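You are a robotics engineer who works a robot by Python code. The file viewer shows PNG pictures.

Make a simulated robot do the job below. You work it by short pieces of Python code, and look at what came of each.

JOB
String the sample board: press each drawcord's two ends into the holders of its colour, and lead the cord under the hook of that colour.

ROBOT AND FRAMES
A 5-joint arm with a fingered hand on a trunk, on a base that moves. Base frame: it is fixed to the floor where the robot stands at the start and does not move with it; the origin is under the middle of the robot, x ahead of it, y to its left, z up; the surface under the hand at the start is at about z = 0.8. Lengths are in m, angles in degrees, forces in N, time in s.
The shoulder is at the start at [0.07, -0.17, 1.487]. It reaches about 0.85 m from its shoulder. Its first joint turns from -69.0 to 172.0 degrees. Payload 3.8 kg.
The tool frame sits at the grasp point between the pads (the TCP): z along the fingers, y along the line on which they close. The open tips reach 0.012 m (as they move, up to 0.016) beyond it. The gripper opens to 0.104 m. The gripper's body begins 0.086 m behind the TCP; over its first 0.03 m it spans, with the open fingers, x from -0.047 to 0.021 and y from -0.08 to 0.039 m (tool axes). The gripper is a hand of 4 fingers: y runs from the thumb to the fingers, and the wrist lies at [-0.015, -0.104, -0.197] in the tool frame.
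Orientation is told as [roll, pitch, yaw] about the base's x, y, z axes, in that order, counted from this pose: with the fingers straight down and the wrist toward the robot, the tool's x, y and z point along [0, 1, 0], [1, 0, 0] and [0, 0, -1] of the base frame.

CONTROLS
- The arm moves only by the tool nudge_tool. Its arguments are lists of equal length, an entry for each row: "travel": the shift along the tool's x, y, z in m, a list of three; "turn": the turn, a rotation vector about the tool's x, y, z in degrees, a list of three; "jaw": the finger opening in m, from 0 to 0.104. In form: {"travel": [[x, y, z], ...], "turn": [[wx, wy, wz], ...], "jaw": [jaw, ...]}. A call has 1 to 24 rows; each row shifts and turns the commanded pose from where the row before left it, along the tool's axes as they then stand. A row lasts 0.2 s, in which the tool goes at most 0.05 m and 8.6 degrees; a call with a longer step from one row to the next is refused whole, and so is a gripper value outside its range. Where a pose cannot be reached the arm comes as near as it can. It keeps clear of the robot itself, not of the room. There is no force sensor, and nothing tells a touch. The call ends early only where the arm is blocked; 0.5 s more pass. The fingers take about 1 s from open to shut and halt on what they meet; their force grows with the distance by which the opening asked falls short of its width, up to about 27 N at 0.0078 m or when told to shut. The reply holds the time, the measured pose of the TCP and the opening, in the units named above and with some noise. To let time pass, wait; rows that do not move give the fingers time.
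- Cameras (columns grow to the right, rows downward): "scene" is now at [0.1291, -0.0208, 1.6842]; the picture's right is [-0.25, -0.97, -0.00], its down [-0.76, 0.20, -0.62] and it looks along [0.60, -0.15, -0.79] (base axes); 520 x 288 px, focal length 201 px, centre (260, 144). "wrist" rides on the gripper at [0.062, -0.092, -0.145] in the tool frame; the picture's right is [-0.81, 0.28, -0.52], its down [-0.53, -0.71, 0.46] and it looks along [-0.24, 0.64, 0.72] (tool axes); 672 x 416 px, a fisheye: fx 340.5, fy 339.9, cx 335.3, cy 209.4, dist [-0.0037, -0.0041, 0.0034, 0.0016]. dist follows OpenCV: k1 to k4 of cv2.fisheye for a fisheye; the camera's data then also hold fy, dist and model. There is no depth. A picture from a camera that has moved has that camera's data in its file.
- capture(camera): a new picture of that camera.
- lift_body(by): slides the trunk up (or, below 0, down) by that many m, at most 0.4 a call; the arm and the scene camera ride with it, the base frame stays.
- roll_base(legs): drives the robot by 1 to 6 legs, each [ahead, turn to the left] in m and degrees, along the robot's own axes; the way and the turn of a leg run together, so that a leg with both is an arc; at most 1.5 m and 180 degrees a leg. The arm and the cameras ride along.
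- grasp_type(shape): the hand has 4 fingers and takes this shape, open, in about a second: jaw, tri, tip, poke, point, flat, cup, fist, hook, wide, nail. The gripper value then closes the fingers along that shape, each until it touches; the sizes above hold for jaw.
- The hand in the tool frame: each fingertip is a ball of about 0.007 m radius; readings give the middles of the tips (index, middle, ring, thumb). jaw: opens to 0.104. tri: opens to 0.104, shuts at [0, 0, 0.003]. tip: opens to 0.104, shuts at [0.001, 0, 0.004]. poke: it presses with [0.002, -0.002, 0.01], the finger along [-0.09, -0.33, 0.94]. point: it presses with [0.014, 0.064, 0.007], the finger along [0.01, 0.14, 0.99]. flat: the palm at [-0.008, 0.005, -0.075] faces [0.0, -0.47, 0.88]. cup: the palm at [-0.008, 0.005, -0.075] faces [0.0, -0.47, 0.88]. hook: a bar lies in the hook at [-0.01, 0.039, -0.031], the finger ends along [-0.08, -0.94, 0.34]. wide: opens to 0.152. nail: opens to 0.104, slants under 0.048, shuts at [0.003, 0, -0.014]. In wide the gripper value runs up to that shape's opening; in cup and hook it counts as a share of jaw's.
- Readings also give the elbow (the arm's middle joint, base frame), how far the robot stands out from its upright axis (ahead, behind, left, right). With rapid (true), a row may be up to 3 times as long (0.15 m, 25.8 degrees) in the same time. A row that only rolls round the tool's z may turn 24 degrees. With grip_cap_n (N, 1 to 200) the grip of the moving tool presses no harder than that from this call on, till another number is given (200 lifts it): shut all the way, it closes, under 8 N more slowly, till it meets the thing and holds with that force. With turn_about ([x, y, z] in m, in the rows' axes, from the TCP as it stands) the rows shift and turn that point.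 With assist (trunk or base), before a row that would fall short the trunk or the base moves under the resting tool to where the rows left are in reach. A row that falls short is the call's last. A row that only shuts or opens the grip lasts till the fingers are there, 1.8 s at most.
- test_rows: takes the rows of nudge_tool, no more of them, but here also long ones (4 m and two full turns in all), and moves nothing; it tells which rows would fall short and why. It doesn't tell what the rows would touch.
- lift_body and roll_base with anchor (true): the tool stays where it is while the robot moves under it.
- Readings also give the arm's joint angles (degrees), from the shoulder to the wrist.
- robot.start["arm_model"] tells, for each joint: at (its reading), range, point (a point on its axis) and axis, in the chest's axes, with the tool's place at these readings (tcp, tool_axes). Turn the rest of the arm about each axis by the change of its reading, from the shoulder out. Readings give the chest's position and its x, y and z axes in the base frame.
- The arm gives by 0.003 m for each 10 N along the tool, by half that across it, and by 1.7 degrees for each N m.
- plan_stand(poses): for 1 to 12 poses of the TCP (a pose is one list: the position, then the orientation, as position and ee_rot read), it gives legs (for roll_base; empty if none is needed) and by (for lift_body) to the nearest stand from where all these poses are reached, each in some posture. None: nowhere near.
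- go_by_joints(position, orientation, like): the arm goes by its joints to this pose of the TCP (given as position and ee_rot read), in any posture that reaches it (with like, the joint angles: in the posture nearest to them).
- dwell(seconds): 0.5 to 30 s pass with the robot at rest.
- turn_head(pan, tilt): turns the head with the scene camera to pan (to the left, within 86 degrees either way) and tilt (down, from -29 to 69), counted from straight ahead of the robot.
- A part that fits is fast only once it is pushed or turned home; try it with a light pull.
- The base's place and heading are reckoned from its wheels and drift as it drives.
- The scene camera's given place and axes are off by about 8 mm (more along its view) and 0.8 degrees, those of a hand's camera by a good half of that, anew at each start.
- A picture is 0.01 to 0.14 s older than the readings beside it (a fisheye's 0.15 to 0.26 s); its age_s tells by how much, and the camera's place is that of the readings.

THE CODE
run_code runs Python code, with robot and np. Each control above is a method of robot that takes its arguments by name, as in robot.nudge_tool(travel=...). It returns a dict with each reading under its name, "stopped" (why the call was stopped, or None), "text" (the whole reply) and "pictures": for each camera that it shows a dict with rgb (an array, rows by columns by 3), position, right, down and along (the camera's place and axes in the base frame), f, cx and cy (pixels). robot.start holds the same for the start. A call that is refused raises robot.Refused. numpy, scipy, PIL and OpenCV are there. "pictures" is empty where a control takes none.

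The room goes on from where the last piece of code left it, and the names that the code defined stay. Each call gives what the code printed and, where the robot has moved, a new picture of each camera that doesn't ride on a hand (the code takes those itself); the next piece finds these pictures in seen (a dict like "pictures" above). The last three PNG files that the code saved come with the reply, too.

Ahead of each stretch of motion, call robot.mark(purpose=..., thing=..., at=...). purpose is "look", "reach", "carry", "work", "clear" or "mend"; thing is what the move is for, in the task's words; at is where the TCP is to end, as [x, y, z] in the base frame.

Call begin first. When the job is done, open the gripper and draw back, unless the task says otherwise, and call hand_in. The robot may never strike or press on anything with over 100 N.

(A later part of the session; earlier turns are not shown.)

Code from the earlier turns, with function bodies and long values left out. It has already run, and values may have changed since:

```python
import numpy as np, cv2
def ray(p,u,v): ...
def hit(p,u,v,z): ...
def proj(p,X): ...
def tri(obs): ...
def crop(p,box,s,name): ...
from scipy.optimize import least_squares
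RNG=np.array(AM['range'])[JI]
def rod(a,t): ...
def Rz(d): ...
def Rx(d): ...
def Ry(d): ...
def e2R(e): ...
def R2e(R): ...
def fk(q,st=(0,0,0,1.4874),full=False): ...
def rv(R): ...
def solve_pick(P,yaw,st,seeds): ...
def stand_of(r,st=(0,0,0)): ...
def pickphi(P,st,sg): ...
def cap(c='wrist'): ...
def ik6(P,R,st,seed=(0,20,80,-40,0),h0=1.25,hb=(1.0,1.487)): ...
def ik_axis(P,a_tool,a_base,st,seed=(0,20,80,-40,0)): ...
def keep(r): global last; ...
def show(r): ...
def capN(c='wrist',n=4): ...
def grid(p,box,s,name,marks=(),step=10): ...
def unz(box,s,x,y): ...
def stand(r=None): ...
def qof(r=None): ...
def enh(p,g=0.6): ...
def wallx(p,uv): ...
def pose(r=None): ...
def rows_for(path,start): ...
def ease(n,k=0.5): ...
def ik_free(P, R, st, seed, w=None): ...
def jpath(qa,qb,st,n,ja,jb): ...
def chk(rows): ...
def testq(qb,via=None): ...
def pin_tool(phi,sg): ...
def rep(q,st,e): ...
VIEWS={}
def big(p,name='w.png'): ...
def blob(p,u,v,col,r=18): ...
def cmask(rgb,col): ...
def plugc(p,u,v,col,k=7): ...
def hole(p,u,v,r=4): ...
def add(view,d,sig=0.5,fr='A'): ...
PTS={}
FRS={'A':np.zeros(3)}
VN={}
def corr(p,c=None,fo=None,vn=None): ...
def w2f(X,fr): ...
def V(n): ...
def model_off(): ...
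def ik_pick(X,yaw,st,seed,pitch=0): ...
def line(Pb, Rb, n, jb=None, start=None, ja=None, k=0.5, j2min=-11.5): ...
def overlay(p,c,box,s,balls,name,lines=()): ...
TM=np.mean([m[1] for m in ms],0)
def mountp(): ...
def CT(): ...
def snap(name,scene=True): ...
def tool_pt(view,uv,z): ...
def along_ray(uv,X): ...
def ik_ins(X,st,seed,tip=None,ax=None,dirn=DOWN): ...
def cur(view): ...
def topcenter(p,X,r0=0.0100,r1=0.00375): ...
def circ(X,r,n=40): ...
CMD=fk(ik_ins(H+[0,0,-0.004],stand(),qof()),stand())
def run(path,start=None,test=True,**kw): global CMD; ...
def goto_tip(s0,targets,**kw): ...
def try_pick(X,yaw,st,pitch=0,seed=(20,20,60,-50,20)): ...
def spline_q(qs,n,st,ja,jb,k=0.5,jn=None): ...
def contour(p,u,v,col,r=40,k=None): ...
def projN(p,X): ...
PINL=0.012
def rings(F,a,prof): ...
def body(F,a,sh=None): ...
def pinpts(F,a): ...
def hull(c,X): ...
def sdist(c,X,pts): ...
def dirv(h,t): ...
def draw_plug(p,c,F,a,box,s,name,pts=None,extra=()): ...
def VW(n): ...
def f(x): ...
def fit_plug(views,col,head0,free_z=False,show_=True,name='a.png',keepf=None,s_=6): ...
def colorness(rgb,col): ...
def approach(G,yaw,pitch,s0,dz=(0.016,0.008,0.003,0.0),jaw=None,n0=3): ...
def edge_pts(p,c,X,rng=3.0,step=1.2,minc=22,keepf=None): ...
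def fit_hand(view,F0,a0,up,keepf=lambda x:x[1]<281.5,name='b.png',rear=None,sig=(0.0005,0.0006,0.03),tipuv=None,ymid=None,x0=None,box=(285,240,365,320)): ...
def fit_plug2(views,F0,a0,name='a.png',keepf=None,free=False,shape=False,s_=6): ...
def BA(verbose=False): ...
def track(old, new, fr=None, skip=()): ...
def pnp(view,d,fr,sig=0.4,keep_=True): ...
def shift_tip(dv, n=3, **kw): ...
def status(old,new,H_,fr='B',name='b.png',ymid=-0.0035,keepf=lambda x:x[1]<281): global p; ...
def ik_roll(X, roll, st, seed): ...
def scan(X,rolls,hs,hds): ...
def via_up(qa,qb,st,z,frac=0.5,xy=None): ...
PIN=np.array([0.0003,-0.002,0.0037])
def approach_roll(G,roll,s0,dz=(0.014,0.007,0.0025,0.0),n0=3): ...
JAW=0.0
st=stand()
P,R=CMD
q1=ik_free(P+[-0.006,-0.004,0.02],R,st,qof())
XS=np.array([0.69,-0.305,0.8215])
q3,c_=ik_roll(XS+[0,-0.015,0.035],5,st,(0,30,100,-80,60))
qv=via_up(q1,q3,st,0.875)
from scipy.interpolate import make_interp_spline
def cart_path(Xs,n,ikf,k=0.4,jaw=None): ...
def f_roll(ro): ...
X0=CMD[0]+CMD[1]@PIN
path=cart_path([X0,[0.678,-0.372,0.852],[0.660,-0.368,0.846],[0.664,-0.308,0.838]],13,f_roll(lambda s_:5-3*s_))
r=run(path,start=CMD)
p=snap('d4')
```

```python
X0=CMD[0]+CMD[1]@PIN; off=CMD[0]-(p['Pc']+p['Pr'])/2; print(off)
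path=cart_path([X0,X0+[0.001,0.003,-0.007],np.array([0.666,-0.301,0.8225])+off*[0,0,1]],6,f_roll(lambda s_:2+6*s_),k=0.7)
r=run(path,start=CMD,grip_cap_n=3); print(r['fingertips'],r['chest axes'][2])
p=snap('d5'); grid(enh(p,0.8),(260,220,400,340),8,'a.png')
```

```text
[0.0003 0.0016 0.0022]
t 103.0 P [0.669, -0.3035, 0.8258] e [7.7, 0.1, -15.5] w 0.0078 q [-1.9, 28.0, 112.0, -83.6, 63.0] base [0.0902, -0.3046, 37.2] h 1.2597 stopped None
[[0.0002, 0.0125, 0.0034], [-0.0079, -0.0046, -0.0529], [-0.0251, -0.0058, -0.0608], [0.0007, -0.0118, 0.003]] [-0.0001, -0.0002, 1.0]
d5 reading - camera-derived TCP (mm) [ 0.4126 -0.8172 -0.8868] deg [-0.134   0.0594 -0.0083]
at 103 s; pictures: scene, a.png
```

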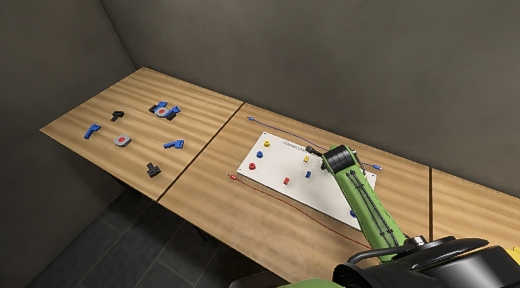

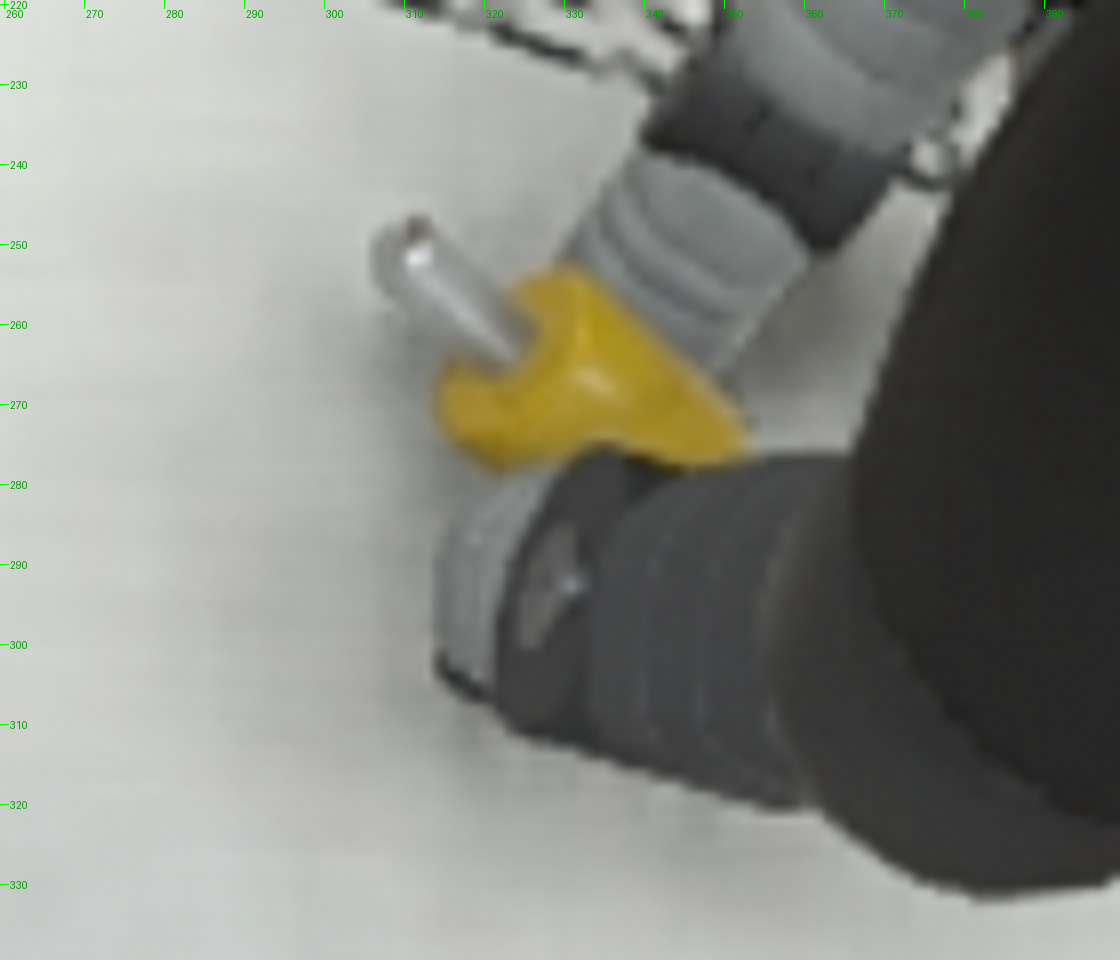

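```python
robot.mark(purpose='reach',thing='yellow drawcord, left end',at=[0.668,-0.304,0.825])
X0=CMD[0]+CMD[1]@PIN; JAW=0.03
path=[(CMD[0],CMD[1],0.03)]+cart_path([X0,X0+[0,-0.002,0.010],X0+[0,-0.004,0.014]],9,f_roll(lambda s_:8+34*s_**1.3),k=0.5)
print([R2e(a[1]).round(0) for a in path])
r=run(path,start=CMD,grip_cap_n=10); print(r['fingertips'])
p=snap('d6'); big(p)
```

```text
[array([  8.,  -0., -16.]), array([  9.,   0., -17.]), array([ 12.,   0., -19.]), array([ 15.,   0., -22.]), array([ 19.,   0., -25.]), array([ 24.,  -0., -27.]), array([ 30.,   0., -27.]), array([ 35.,   0., -26.]), array([ 39.,   0., -24.]), array([ 42.,   0., -22.])]
t 106.2 P [0.6684, -0.3111, 0.8389] e [42.3, -0.1, -21.9] w 0.0301 q [-21.7, 42.3, 113.9, -44.9, 107.3] base [0.0902, -0.3046, 37.2] h 1.2596 stopped None
[[0.0014, 0.0221, 0.0041], [-0.0092, -0.0043, -0.0467], [-0.0252, -0.007, -0.0561], [0.0001, -0.0235, 0.0029]]
d6 reading - camera-derived TCP (mm) [ 0.3394 -1.3384 -1.2934] deg [ 0.0111 -0.1248  0.0733]
at 106 s; pictures: scene, w.png
```

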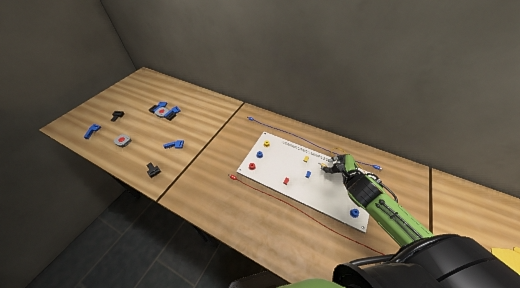

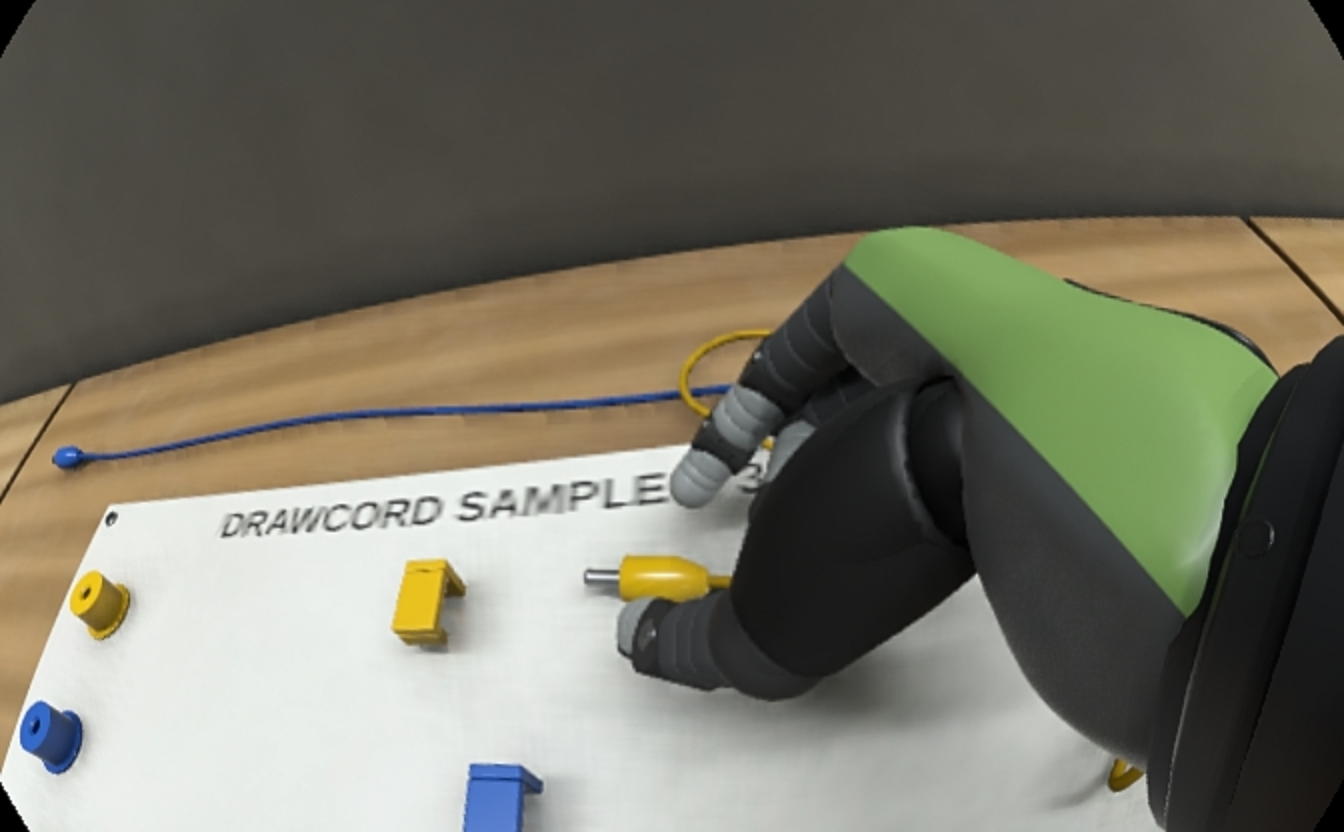

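```python
def refine(view,keys,fr):
    # find holes / known points near their predicted places
    p=VIEWS[view]; c=corr(p,None,FRS[fr]); ms={k:proj(c,PTS[k]) for k in keys}; return ms
ms=refine('d6',['yL','bL','c1','s1','hy','pbL'],'B'); print(ms)
grid(p,(0,215,250,400),6,'a.png',marks=list(ms.values()))
ZB=0.8142; ZP=ZB+0.0068
c=V('d6'); t=hit(c,292,287.5,ZP); rr=hit(c,354,289.5,ZP); a_=(t-rr)/np.linalg.norm(t-rr)
FL,AL=fit_plug2(['d6'],t-a_*0.012,a_,name='b.png',s_=10,keepf=lambda x:x[1]<297)
```

```text
{'yL': array([ 43.5993, 297.3052]), 'bL': array([ 18.1304, 363.4406]), 'c1': array([ 55.3424, 253.5843]), 's1': array([ 56.015, 260.656]), 'hy': array([207.5513, 299.2766]), 'pbL': array([ 35.3186, 229.8895])}
front [ 0.6731 -0.2917  0.821 ] heading,tilt [77.5112 -0.0085] shape [ 6.75 15.   23.2   3.9 ] rms [np.float64(0.27)]
at 106 s; pictures: a.png, b.png
```

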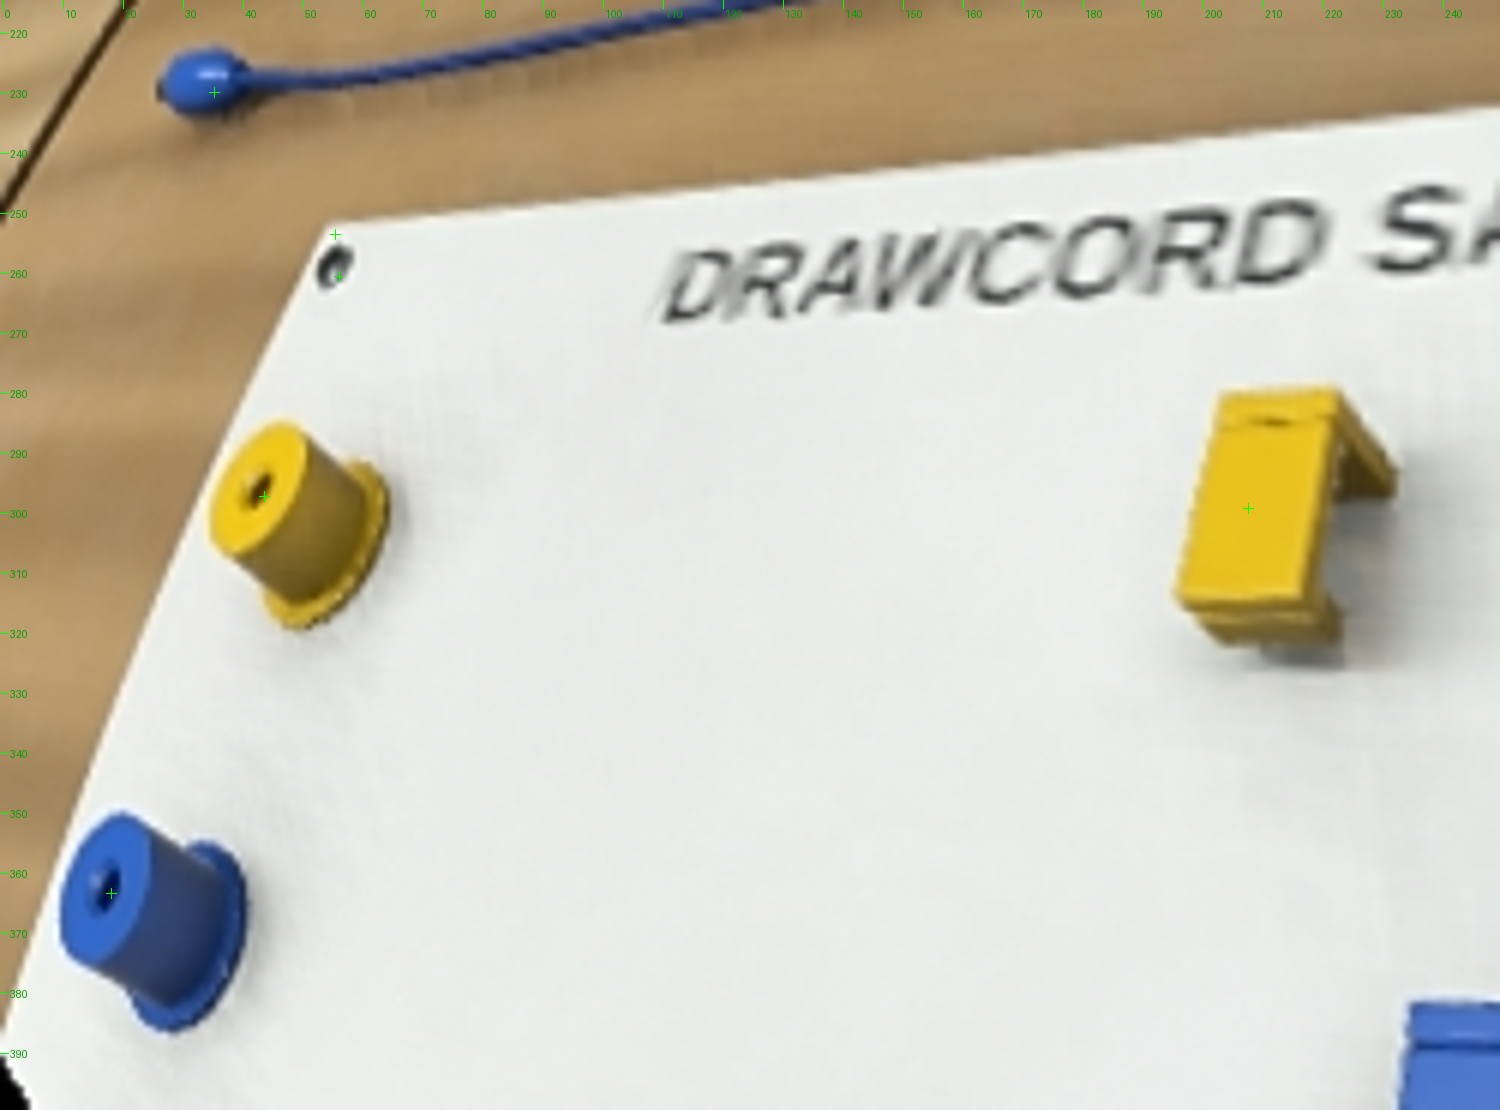

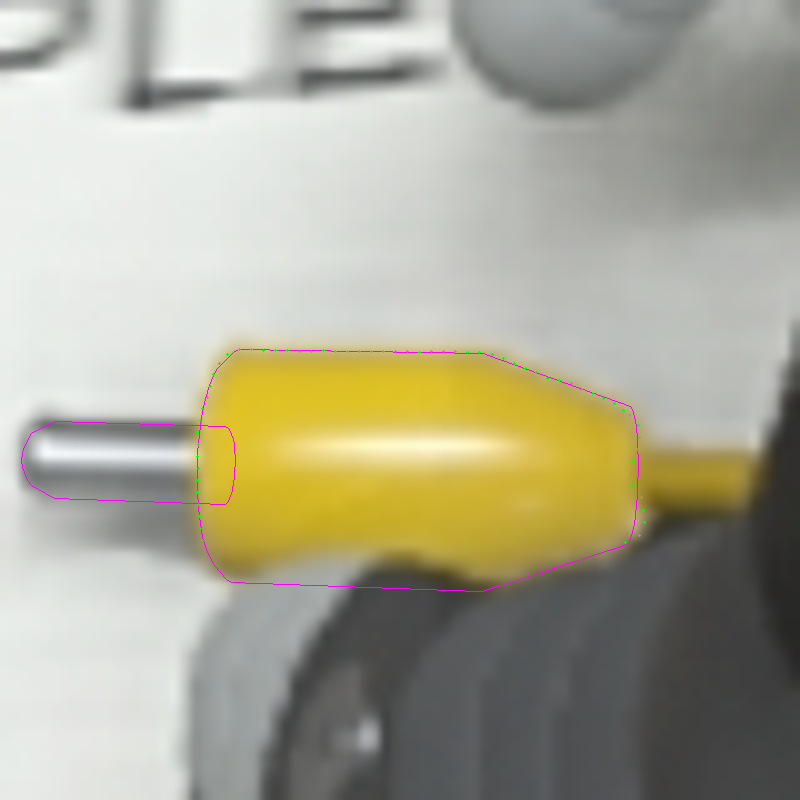

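```python
b=(0,215,250,400)
pnp('d6',{k:unz(b,6,*v) for k,v in dict(yL=(257,488),bL=(104,887),c1=(327,222),s1=(335,266),hy=(1259,494),pbL=(203,83)).items()},'B',sig=0.6,keep_=False)
FL,AL=fit_plug2(['d6'],FL,AL,name=None,keepf=lambda x:x[1]<297)
G=FL-AL*0.0098; G[2]=ZB+0.0069; s0=cur('d6')
r=run(approach_roll(G,46,s0,dz=(0.007,0.0025,0.0),n0=2),start=s0); print(r['fingertips'],r['chest axes'][2])
p=snap('d7'); pnp('d7',{k:v for k,v in zip(['yL','bL','c1','s1','hy'],[None]*5) if v is not None} or dict(yL=hole(p,*proj(corr(p,None,FRS['B'],VN['d6']),PTS['yL']))),'B',sig=1,keep_=False)
overlay(p,CT(),(270,220,390,330),8,[(None,p['tips'][i],0.007,(255,0,0)) for i in(0,3)],'a.png'); s0=cur('d7'); print(s0[0]+s0[1]@PIN-G)
```

```text
d6 pnp n 6 rms px 0.41 shift mm [ 0.1  2.4 -2.2]
front [ 0.6716 -0.2901  0.8209] heading,tilt [77.5133  0.086 ] shape [ 6.75 15.   23.2   3.9 ] rms [np.float64(0.29)]
q[-21  40 109 -35 106] e[ 46   0 -19] elbow[ 0.33 -0.61  1.01] wrist z 0.95 
t 107.7 P [0.6694, -0.306, 0.826] e [45.9, 0.2, -19.5] w 0.0301 q [-21.8, 40.7, 109.1, -35.8, 106.7] base [0.0902, -0.3046, 37.2] h 1.2597 stopped None
[[0.0, 0.023, 0.0047], [-0.0092, -0.0043, -0.0467], [-0.0252, -0.007, -0.0561], [0.0012, -0.023, 0.0023]] [-0.0001, -0.0002, 1.0]
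d7 reading - camera-derived TCP (mm) [ 0.468  -0.5714  0.3342] deg [ 0.0705  0.0672 -0.076 ]
d7 pnp n 1 rms px 0.22 shift mm [0.8 0.  0.7]
[-0.0005 -0.0024  0.003 ]
at 108 s; pictures: scene, a.png
```

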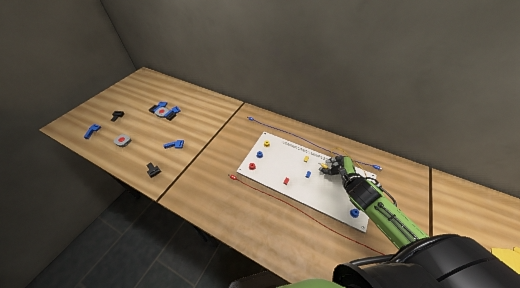

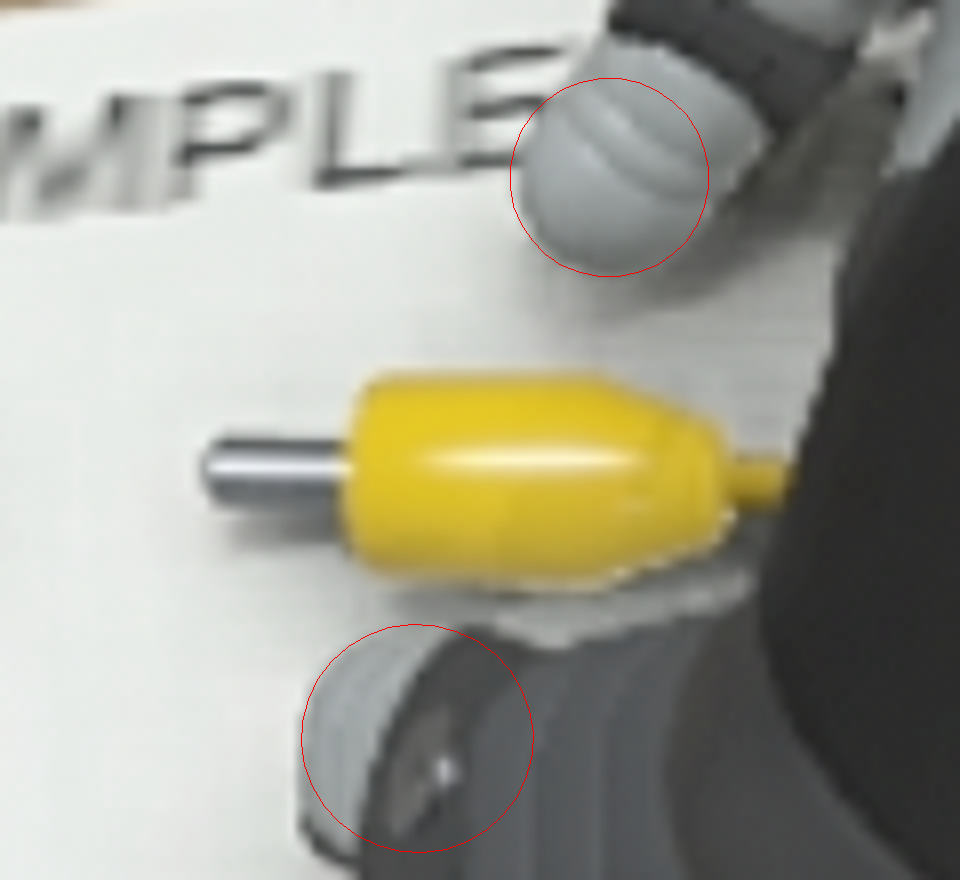

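```python
b=(0,215,250,400)
add('d6',{k:unz(b,6,*v) for k,v in dict(yL=(257,488),bL=(104,887),c1=(327,222),s1=(335,266),hy=(1259,494),pbL=(203,83)).items()},0.6,'B')
d=track('d6','d7'); print(d); pnp('d7',d,'B',sig=0.5,keep_=False); s0=cur('d7'); print(s0[0]+s0[1]@PIN-G, p['Pr']+p['R']@PIN-G)
FL,AL=fit_plug2(['d7'],FL,AL,name=None)
print('front in tool',s0[1].T@(FL-s0[0]),'pinch behind front',(FL-s0[0]-s0[1]@PIN)@AL)
```

```text
{'c1': array([ 66.3118, 247.1304]), 's1': array([ 67.506 , 254.5096]), 'hy': array([209.5106, 287.364 ]), 'pbL': array([ 49.4142, 226.1393])}
d7 pnp n 4 rms px 0.4 shift mm [1.  1.9 0.2]
[-0.0004 -0.0008  0.0024] [-0.001  -0.003   0.0025]
front [ 0.672  -0.2905  0.821 ] heading,tilt [76.4383 -0.019 ] shape [ 6.75 15.   23.2   3.9 ] rms [np.float64(0.31)]
front in tool [ 0.0057 -0.0025  0.0128] pinch behind front 0.010312711074031233
at 108 s; pictures: none, as the robot has not moved
```

```python
X0=CMD[0]+CMD[1]@PIN; st=stand()
q,c_=ik_roll(X0+[0.0003,0.0008,-0.0027],46,st,qof()); Pb,Rb=fk(q,st)
r=run([(Pb,Rb,JAW)],start=CMD,test=False); print(r['fingertips'],r['chest axes'][2])
p=snap('d8',False); pnp('d8',track('d6','d8'),'B',sig=0.5,keep_=False); FL,AL=fit_plug2(['d8'],FL,AL,name=None); s0=cur('d8')
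F0=s0[1].T@(FL-s0[0]); a0=s0[1].T@AL; UP=s0[1].T@[0,0,1.]; print(F0,a0,s0[0]+s0[1]@PIN-G)
r=run([(Pb,Rb,0.0)],start=CMD,test=False,grip_cap_n=10); JAW=0.0; print(r['fingertips'],r['chest axes'][2])
p=snap('d9',False)
KL=lambda x:x[1]<279 or x[0]<314
FT,AXT=fit_hand('d9',F0,a0,UP,name='b.png',keepf=KL,ymid=(p['tips'][0][1]+p['tips'][3][1])/2)
```

```text
t 108.2 P [0.6696, -0.3032, 0.825] e [46.0, 0.0, -19.6] w 0.0302 q [-21.5, 40.4, 108.8, -35.6, 106.3] base [0.0901, -0.3046, 37.2] h 1.2603 stopped None
[[0.0004, 0.0219, 0.0035], [-0.0092, -0.0043, -0.0467], [-0.0252, -0.007, -0.0561], [0.0012, -0.023, 0.0023]] [-0.0009, -0.0006, 1.0]
d8 reading - camera-derived TCP (mm) [-1.1064  2.3838 -0.4757] deg [-0.0239 -0.0728 -0.0344]
d8 pnp n 4 rms px 0.6 shift mm [0.7 1.8 0.2]
front [ 0.6734 -0.2907  0.821 ] heading,tilt [76.3959  0.0119] shape [ 6.75 15.   23.2   3.9 ] rms [np.float64(0.31)]
[ 0.0058 -0.0022  0.0125] [ 0.693  -0.1001  0.714 ] [ 0.0008 -0.0007  0.0021]
t 108.9 P [0.671, -0.3039, 0.8254] e [46.0, -0.1, -19.6] w 0.0137 q [-21.3, 40.3, 108.7, -35.6, 106.2] base [0.0902, -0.3046, 37.2] h 1.2602 stopped None
[[0.0008, 0.0154, 0.0045], [-0.0086, -0.0036, -0.0466], [-0.0252, -0.007, -0.0561], [0.0017, -0.0157, 0.0028]] [-0.0005, -0.0003, 1.0]
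d9 reading - camera-derived TCP (mm) [-1.0204  0.7365 -1.4197] deg [-0.1704  0.0409 -0.0664]
d9 d(mm) [-1.6 -0.1 -0.2] deg [ 1.2 -0.5] bias 0.16 centre [-2.  -1.   4.7] axis [ 0.6851 -0.1204  0.7185] tip [12.8 -3.6 20.1] rms 0.32
at 109 s; pictures: scene, b.png
```

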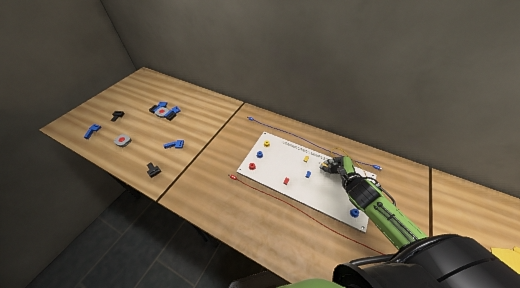

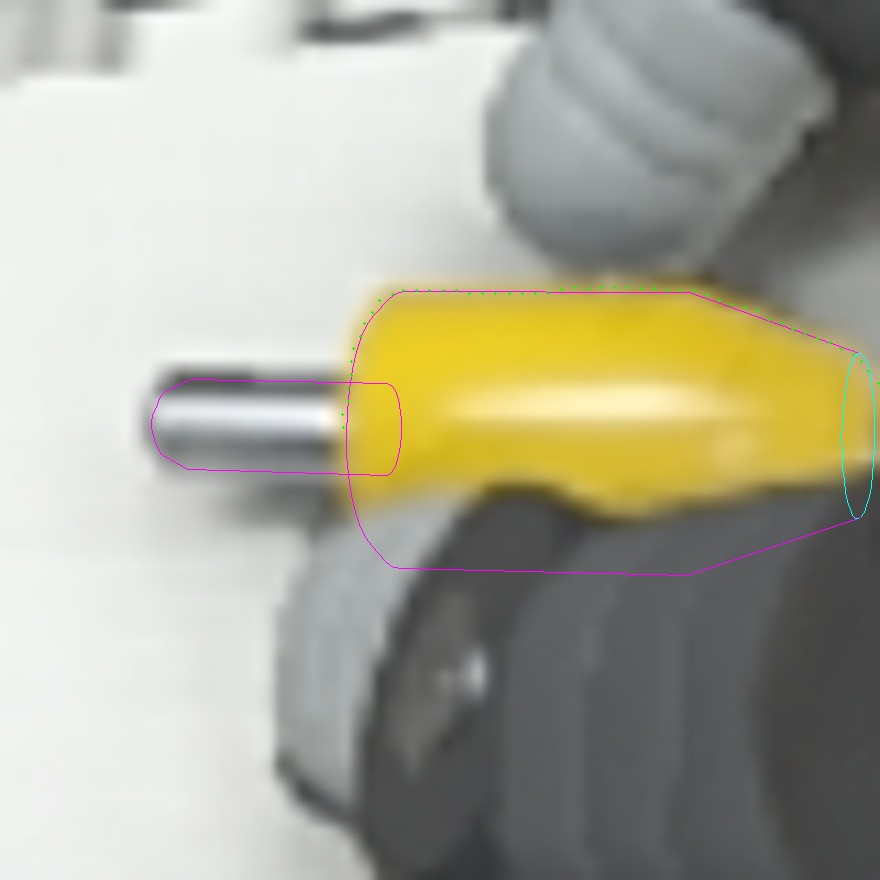

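```python
X0=CMD[0]+CMD[1]@PIN; q,c_=ik_roll(X0+[0,0,0.0022],46,st,qof()); Pb,Rb=fk(q,st)
r=run([(Pb,Rb,0.0),(Pb,Rb,0.0),(Pb,Rb,0.0)],start=CMD,test=False,grip_cap_n=12); print(r['fingertips'],r['chest axes'][2])
p=snap('d10',False); pnp('d10',track('d6','d10'),'B',sig=0.5,keep_=False); s0=cur('d10'); print(s0[0]+s0[1]@PIN-G)
FT,AXT=fit_hand('d10',F0,a0,UP,name='b.png',keepf=KL,sig=(0.001,0.0007,0.03),ymid=(p['tips'][0][1]+p['tips'][3][1])/2)
```

```text
t 110.2 P [0.6696, -0.3042, 0.8254] e [46.0, 0.0, -19.6] w 0.0058 q [-21.5, 40.4, 109.0, -35.8, 106.4] base [0.0902, -0.3046, 37.2] h 1.2597 stopped None
[[0.0015, 0.0089, 0.0038], [-0.0083, -0.0027, -0.0552], [-0.0245, -0.0074, -0.0629], [0.0016, -0.0129, 0.0027]] [0.0, -0.0001, 1.0]
d10 reading - camera-derived TCP (mm) [-0.6794  0.3451 -0.5711] deg [ 0.0118 -0.1198 -0.0501]
d10 pnp n 4 rms px 0.39 shift mm [ 0.   2.2 -0.5]
[-0.0001  0.0005  0.002 ]
d10 d(mm) [-2.3  0.8  0.2] deg [-1.7  0. ] bias 0.28 centre [-2.2 -1.8  3.9] axis [ 0.6949 -0.0708  0.7156] tip [12.7 -3.3 19.3] rms 0.28
at 110 s; pictures: scene, b.png
```

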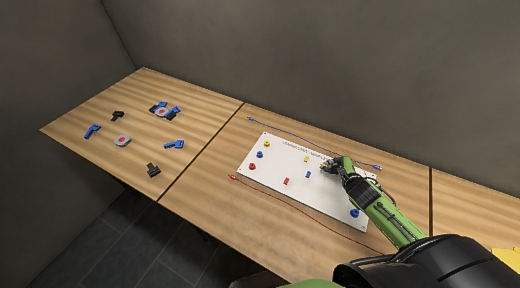

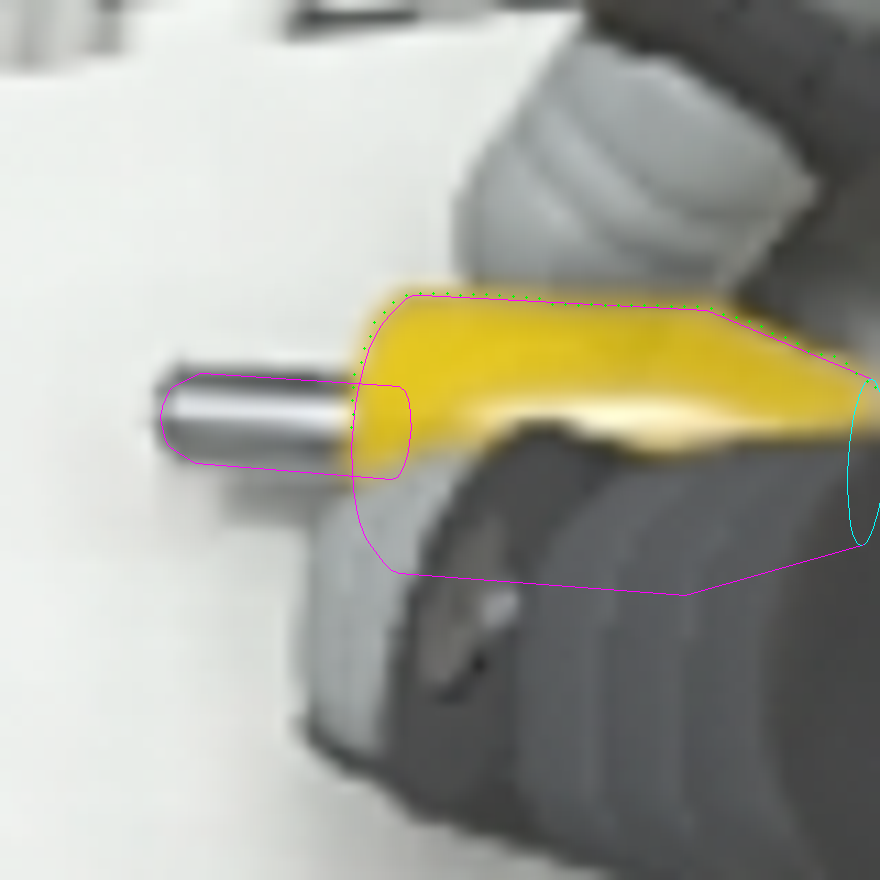

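```python
X0=CMD[0]+CMD[1]@PIN; aw=s0[1]@AXT; aw[2]=0
JAW=0.026
path=[(CMD[0],CMD[1],0.026)]+cart_path([X0,X0-aw*0.001+[0,0,0.001],X0-aw*0.0018+[0,0,-0.0012]],4,f_roll(lambda s_:46-8*min(1,s_*1.4)))
r=run(path,start=CMD,test=False); print(r['fingertips'],r['chest axes'][2])
p=snap('d11',False); pnp('d11',track('d6','d11'),'B',sig=0.5,keep_=False); s0=cur('d11'); print(s0[0]+s0[1]@PIN-G,CMD[0]-p['Pr'])
c=V('d11'); overlay(p,CT(),(270,220,390,330),8,[(None,p['tips'][i],0.007,(255,0,0)) for i in(0,3)],'a.png')
```

```text
t 112.5 P [0.6683, -0.3048, 0.8272] e [38.2, -0.1, -23.4] w 0.0261 q [-18.2, 37.5, 112.7, -50.4, 100.3] base [0.0902, -0.3046, 37.2] h 1.2607 stopped None
[[-0.0005, 0.0211, 0.0043], [-0.0075, -0.0042, -0.0483], [-0.0253, -0.0064, -0.0543], [0.002, -0.0243, 0.0043]] [-0.0006, -0.0003, 1.0]
d11 reading - camera-derived TCP (mm) [-0.3719  0.9769  1.0893] deg [ 0.0204  0.1067 -0.0379]
d11 pnp n 5 rms px 0.31 shift mm [-0.3  2.7 -0.7]
[-0.002  -0.0004  0.0016] [ 0.0018  0.0011 -0.0051]
at 112 s; pictures: scene, a.png
```

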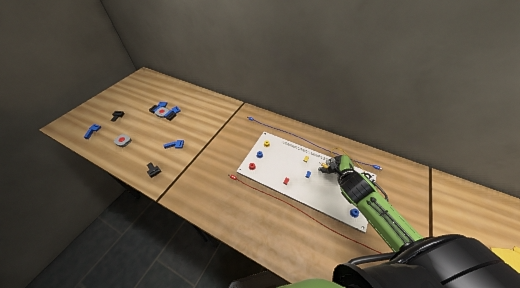

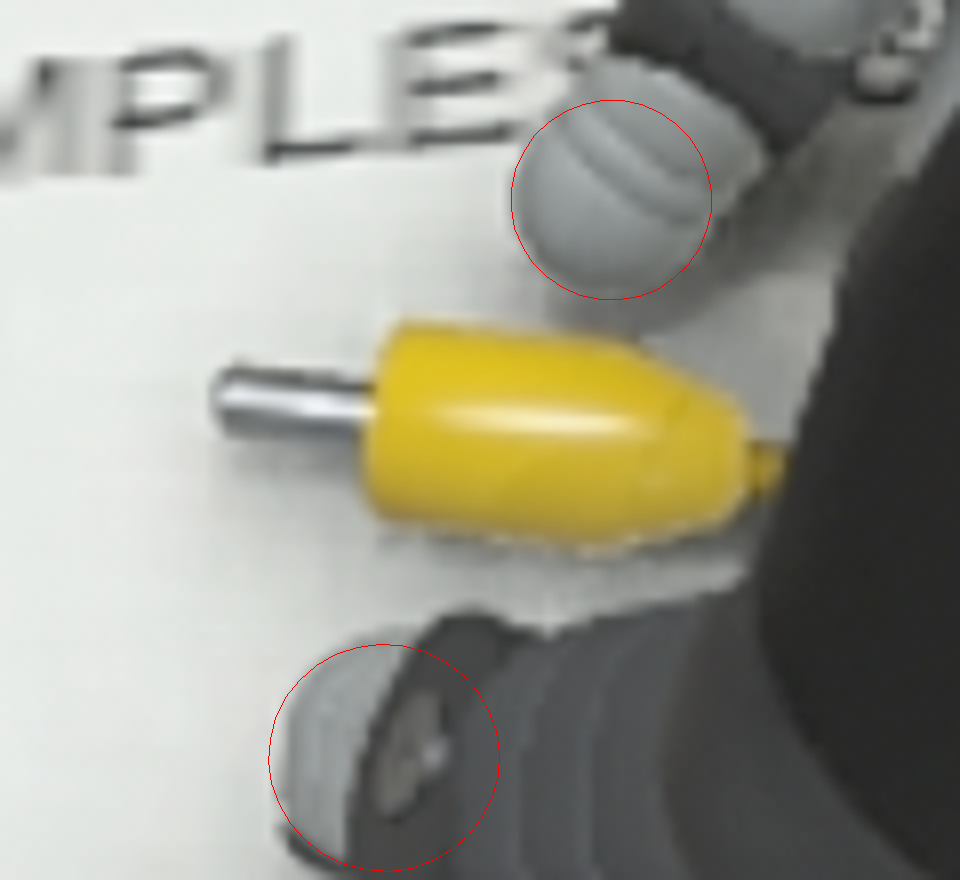

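```python
FL,AL=fit_plug2(['d11'],FL,AL,name=None); F0=s0[1].T@(FL-s0[0]); a0=s0[1].T@AL; UP=s0[1].T@[0,0,1.]; print(F0,a0)
X0=CMD[0]+CMD[1]@PIN; q,c_=ik_roll(X0+[0,0,0.0008],38,st,qof()); Pb,Rb=fk(q,st)
r=run([(Pb,Rb,0.0)]*4,start=CMD,test=False,grip_cap_n=10); JAW=0.0; print(r['fingertips'],r['chest axes'][2])
p=snap('d12',False); pnp('d12',track('d6','d12'),'B',sig=0.5,keep_=False); s0=cur('d12'); print(s0[0]+s0[1]@PIN-G)
FT,AXT=fit_hand('d12',F0,a0,UP,name='b.png',keepf=KL,sig=(0.001,0.0007,0.03),ymid=(p['tips'][0][1]+p['tips'][3][1])/2)
mid=(p['tips'][0]+p['tips'][3])/2; d=mid-FT; print('pinch along',d@AXT,'off',d-AXT*(d@AXT))
```

```text
front [ 0.6739 -0.2923  0.821 ] heading,tilt [70.5106 -0.0257] shape [ 6.75 15.   23.2   3.9 ] rms [np.float64(0.3)]
[0.0068 0.0008 0.011 ] [ 0.7832 -0.0693  0.6179]
t 113.8 P [0.6682, -0.3046, 0.8243] e [38.2, -0.1, -23.5] w 0.0126 q [-18.1, 37.3, 112.6, -50.5, 100.2] base [0.0902, -0.3046, 37.2] h 1.2606 stopped None
[[0.0026, 0.0107, 0.0031], [-0.0074, -0.0044, -0.0501], [-0.0245, -0.0073, -0.0581], [0.0019, -0.0133, 0.0022]] [-0.0004, -0.0001, 1.0]
d12 reading - camera-derived TCP (mm) [-0.8518  0.6317 -1.2303] deg [ 0.1344 -0.0515 -0.0526]
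d12 pnp n 5 rms px 0.33 shift mm [ 0.3  1.  -0. ]
[-0.001  -0.0014  0.0016]
d12 d(mm) [0.5 2.3 0.4] deg [-0.1 -0. ] bias 0.23 centre [-0.2 -0.8  5. ] axis [ 0.783  -0.0684  0.6182] tip [16.7 -2.3 18.3] rms 0.19
pinch along -0.009049051093103737 off [ 0.002  -0.0004 -0.0026]
at 114 s; pictures: scene, b.png
```

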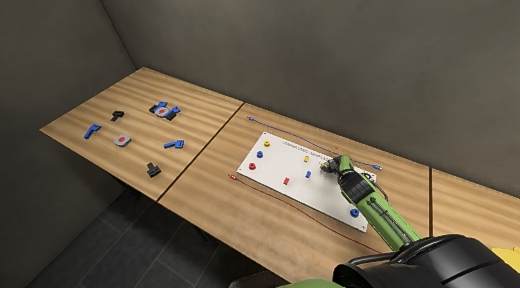

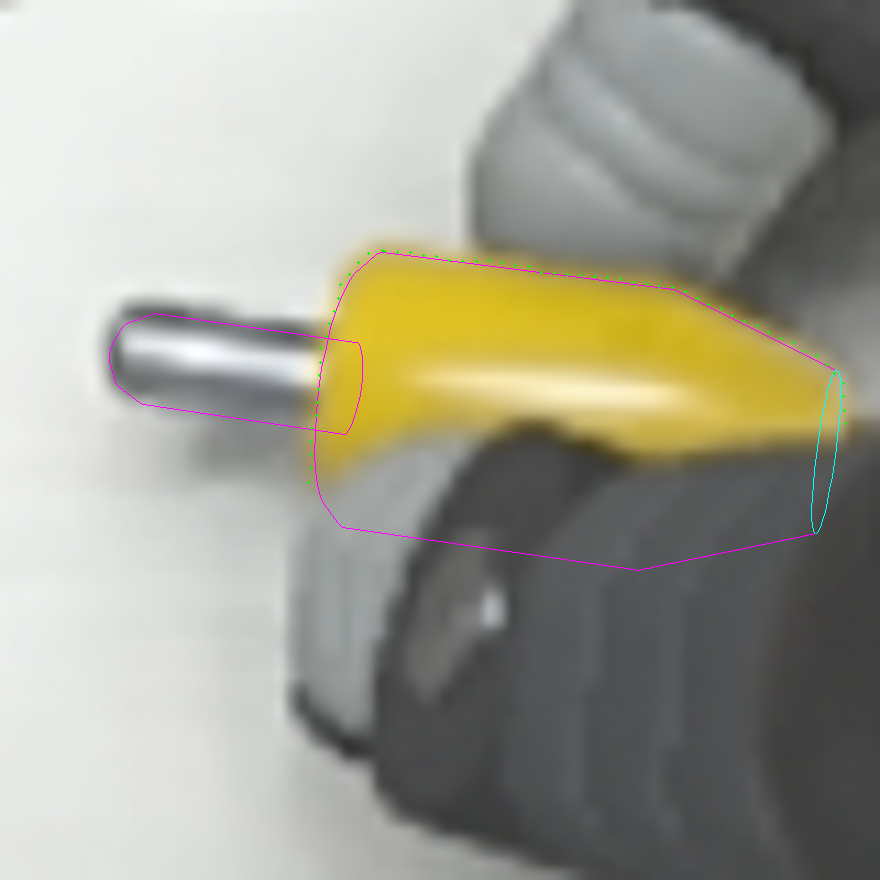

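```python
TIP=FT+AXT*PINL; HL=w2f(PTS['yL'],'B'); st=stand()
qI=ik_ins(HL+[0,0,0.06],st,(12,-3,100,-55,-62)); print(rep(qI,st,0))
P,R=CMD; q1=ik_free(P+[0,0.003,0.025],R,st,qof())
qT=via_up(q1,qI,st,1.16,frac=0.55,xy=(0.655,-0.19)); print(rep(qT,st,0),fk(qT,st)[1]@AXT)
path=spline_q([qof(),q1,qT],18,st,0,0,k=0.6)
for a in path[::3]: print(a[0],R2e(a[1]),a[1]@AXT)
robot.mark(purpose='carry',thing='yellow drawcord, left end',at=[0.68,-0.06,0.86])
r=run(path,start=fk(qof(),st)); print(r['fingertips'])
p=snap('d13'); big(p); grid(VIEWS['d13s'],(250,120,400,230),9,'s.png')
```

```text
q[ 12  -4 106 -55 -66] e[-52  -4  85] elbow[ 0.31 -0.32  0.94] wrist z 1.04 
q[  4  38 144 -52   6] e[-52 -46  77] elbow[ 0.41 -0.54  1.  ] wrist z 1.18  [ 0.1493  0.6581 -0.738 ]
[ 0.6696 -0.3032  0.8347] [ 38.1523  -0.3002 -23.7936] [ 0.34    0.9404 -0.0028]
[ 0.6697 -0.2932  0.8782] [ 38.1814  -2.829  -23.3363] [ 0.3326  0.9431 -0.0053]
[ 0.6647 -0.2728  0.9361] [ 36.1906 -10.1377 -17.087 ] [ 0.2348  0.9709 -0.0481]
[ 0.6571 -0.2448  0.9988] [ 28.0326 -23.8553  -2.0371] [ 0.0442  0.9808 -0.1902]
[ 0.6537 -0.217   1.0639] [  6.0766 -40.5565  24.3021] [-0.0795  0.8902 -0.4486]
[ 0.6549 -0.1969  1.128 ] [-31.7489 -48.0812  60.3192] [ 0.027   0.7352 -0.6774]
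Traceback (most recent call last):
  File "code92", line 9, in <module>
    r=run(path,start=fk(qof(),st)); print(r['fingertips'])
  File "code48", line 6, in run
    assert c[0]<0.0499 and c[1]<8.55, c
           ^^^^^^^^^^^^^^^^^^^^^^^^^
AssertionError: (np.float64(0.023676696245528435), np.float64(10.240529677862487))
at 114 s; pictures: none, as the robot has not moved
```

```python
def near_q(X,qm,st,w=(1,1,1,1,1)):
    f=lambda x:np.r_[(fk(x,st)[0]-X)*1000,(x-qm)*0.1*np.array(w)]
    return least_squares(f,np.array(qm,float),bounds=(RNG[:,0]+[5,15,5,8,5],RNG[:,1]-[5,5,14,8,5])).x
qT=near_q(np.array([0.66,-0.185,1.16]),(50,10,115,-85,25),st); print(rep(qT,st,0),fk(qT,st)[1]@AXT)
path=spline_q([qof(),q1,qT],17,st,0,0,k=0.6)
for a in path[::3]: print(a[0],R2e(a[1]),a[1]@AXT)
r=run(path,start=fk(qof(),st)); print(r['fingertips'])
p=snap('d13'); big(p); grid(VIEWS['d13s'],(250,120,400,230),9,'s.png')
```

```text
q[  38   13  130 -107  -20] e[-29 -19  50] elbow[ 0.48 -0.32  1.02] wrist z 1.29  [-0.1375  0.4286 -0.893 ]
[ 0.6694 -0.3033  0.8345] [ 38.1947  -0.2852 -23.761 ] [ 0.3394  0.9406 -0.0021]
[ 0.6718 -0.2934  0.8767] [ 37.6025  -2.8246 -23.7441] [ 0.3397  0.9404 -0.0154]
[ 0.6779 -0.2754  0.9322] [ 32.5131  -9.7153 -19.5499] [ 0.2846  0.9522 -0.1106]
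[ 0.6872 -0.2507  0.9938] [ 18.9296 -18.8084  -6.8459] [ 0.1538  0.9295 -0.3352]
[ 0.6929 -0.2159  1.0632] [ -3.03   -23.2357  17.2572] [-0.0341  0.774  -0.6323]
[ 0.6911 -0.1787  1.135 ] [-24.4147 -20.5872  43.6828] [-0.1368  0.5019 -0.854 ]
Traceback (most recent call last):
  File "code93", line 8, in <module>
    r=run(path,start=fk(qof(),st)); print(r['fingertips'])
  File "code48", line 6, in run
    assert c[0]<0.0499 and c[1]<8.55, c
           ^^^^^^^^^^^^^^^^^^^^^^^^^
AssertionError: (np.float64(0.028177672532116078), np.float64(9.601830675292392))
at 114 s; pictures: none, as the robot has not moved
```

```python
def qpath(qs,st=None,ja=None,jb=None,v=0.035,w=7.0,jn=None,k=0.35):
    st=st or stand(); ja=JAW if ja is None else ja; jb=ja if jb is None else jb
    qs=np.array(qs,float); ps=[fk(q,st) for q in qs]
    c=lambda a,b:max(np.linalg.norm(b[0]-a[0])/v,np.degrees(np.linalg.norm(rv(b[1]@a[1].T)))/w)
    d=np.r_[0,np.cumsum([c(a,b)**0.8 for a,b in zip(ps,ps[1:])])]; sp_=make_interp_spline(d/d[-1],qs,k=min(2,len(qs)-1))
    S=np.linspace(0,1,121); D=[fk(sp_(s_),st) for s_ in S]; L=np.r_[0,np.cumsum([c(a,b) for a,b in zip(D,D[1:])])]
    n=max(3,int(np.ceil(L[-1]))); jn=jn or n
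    return [(*fk(sp_(np.interp(s_*L[-1],L,S)),st),ja+(jb-ja)*min(1,(i+1)/jn)) for i,s_ in enumerate(ease(n,k))]
def runq(path,**kw):
    s0=fk(qof(),stand()); n=len(path); m=int(np.ceil(n/24)); k=int(np.ceil(n/m))
    for i in range(0,n,k):
        r=run(path[i:i+k],start=s0,**kw); s0=CMD
    return r
path=qpath([qof(),q1,qT]); print(len(path),path[-1][0])
r=runq(path); print(r['fingertips'])
p=snap('d13'); big(p); grid(VIEWS['d13s'],(250,120,400,230),9,'s.png')
```

```text
15 [ 0.6895 -0.1699  1.1528]
t 117.3 P [0.6918, -0.1704, 1.1512] e [-29.2, -19.0, 49.7] w 0.0109 q [38.5, 13.0, 129.6, -107.1, -19.9] base [0.0901, -0.3046, 37.2] h 1.2597 stopped None
[[0.0009, 0.0111, 0.0042], [-0.0081, -0.0015, -0.0554], [-0.0245, -0.0052, -0.0638], [0.0009, -0.0129, 0.0033]]
d13 reading - camera-derived TCP (mm) [ 0.0332 -0.3549 -0.4017] deg [-0.0255 -0.0372  0.0219]
at 120 s; pictures: scene, w.png, s.png
```

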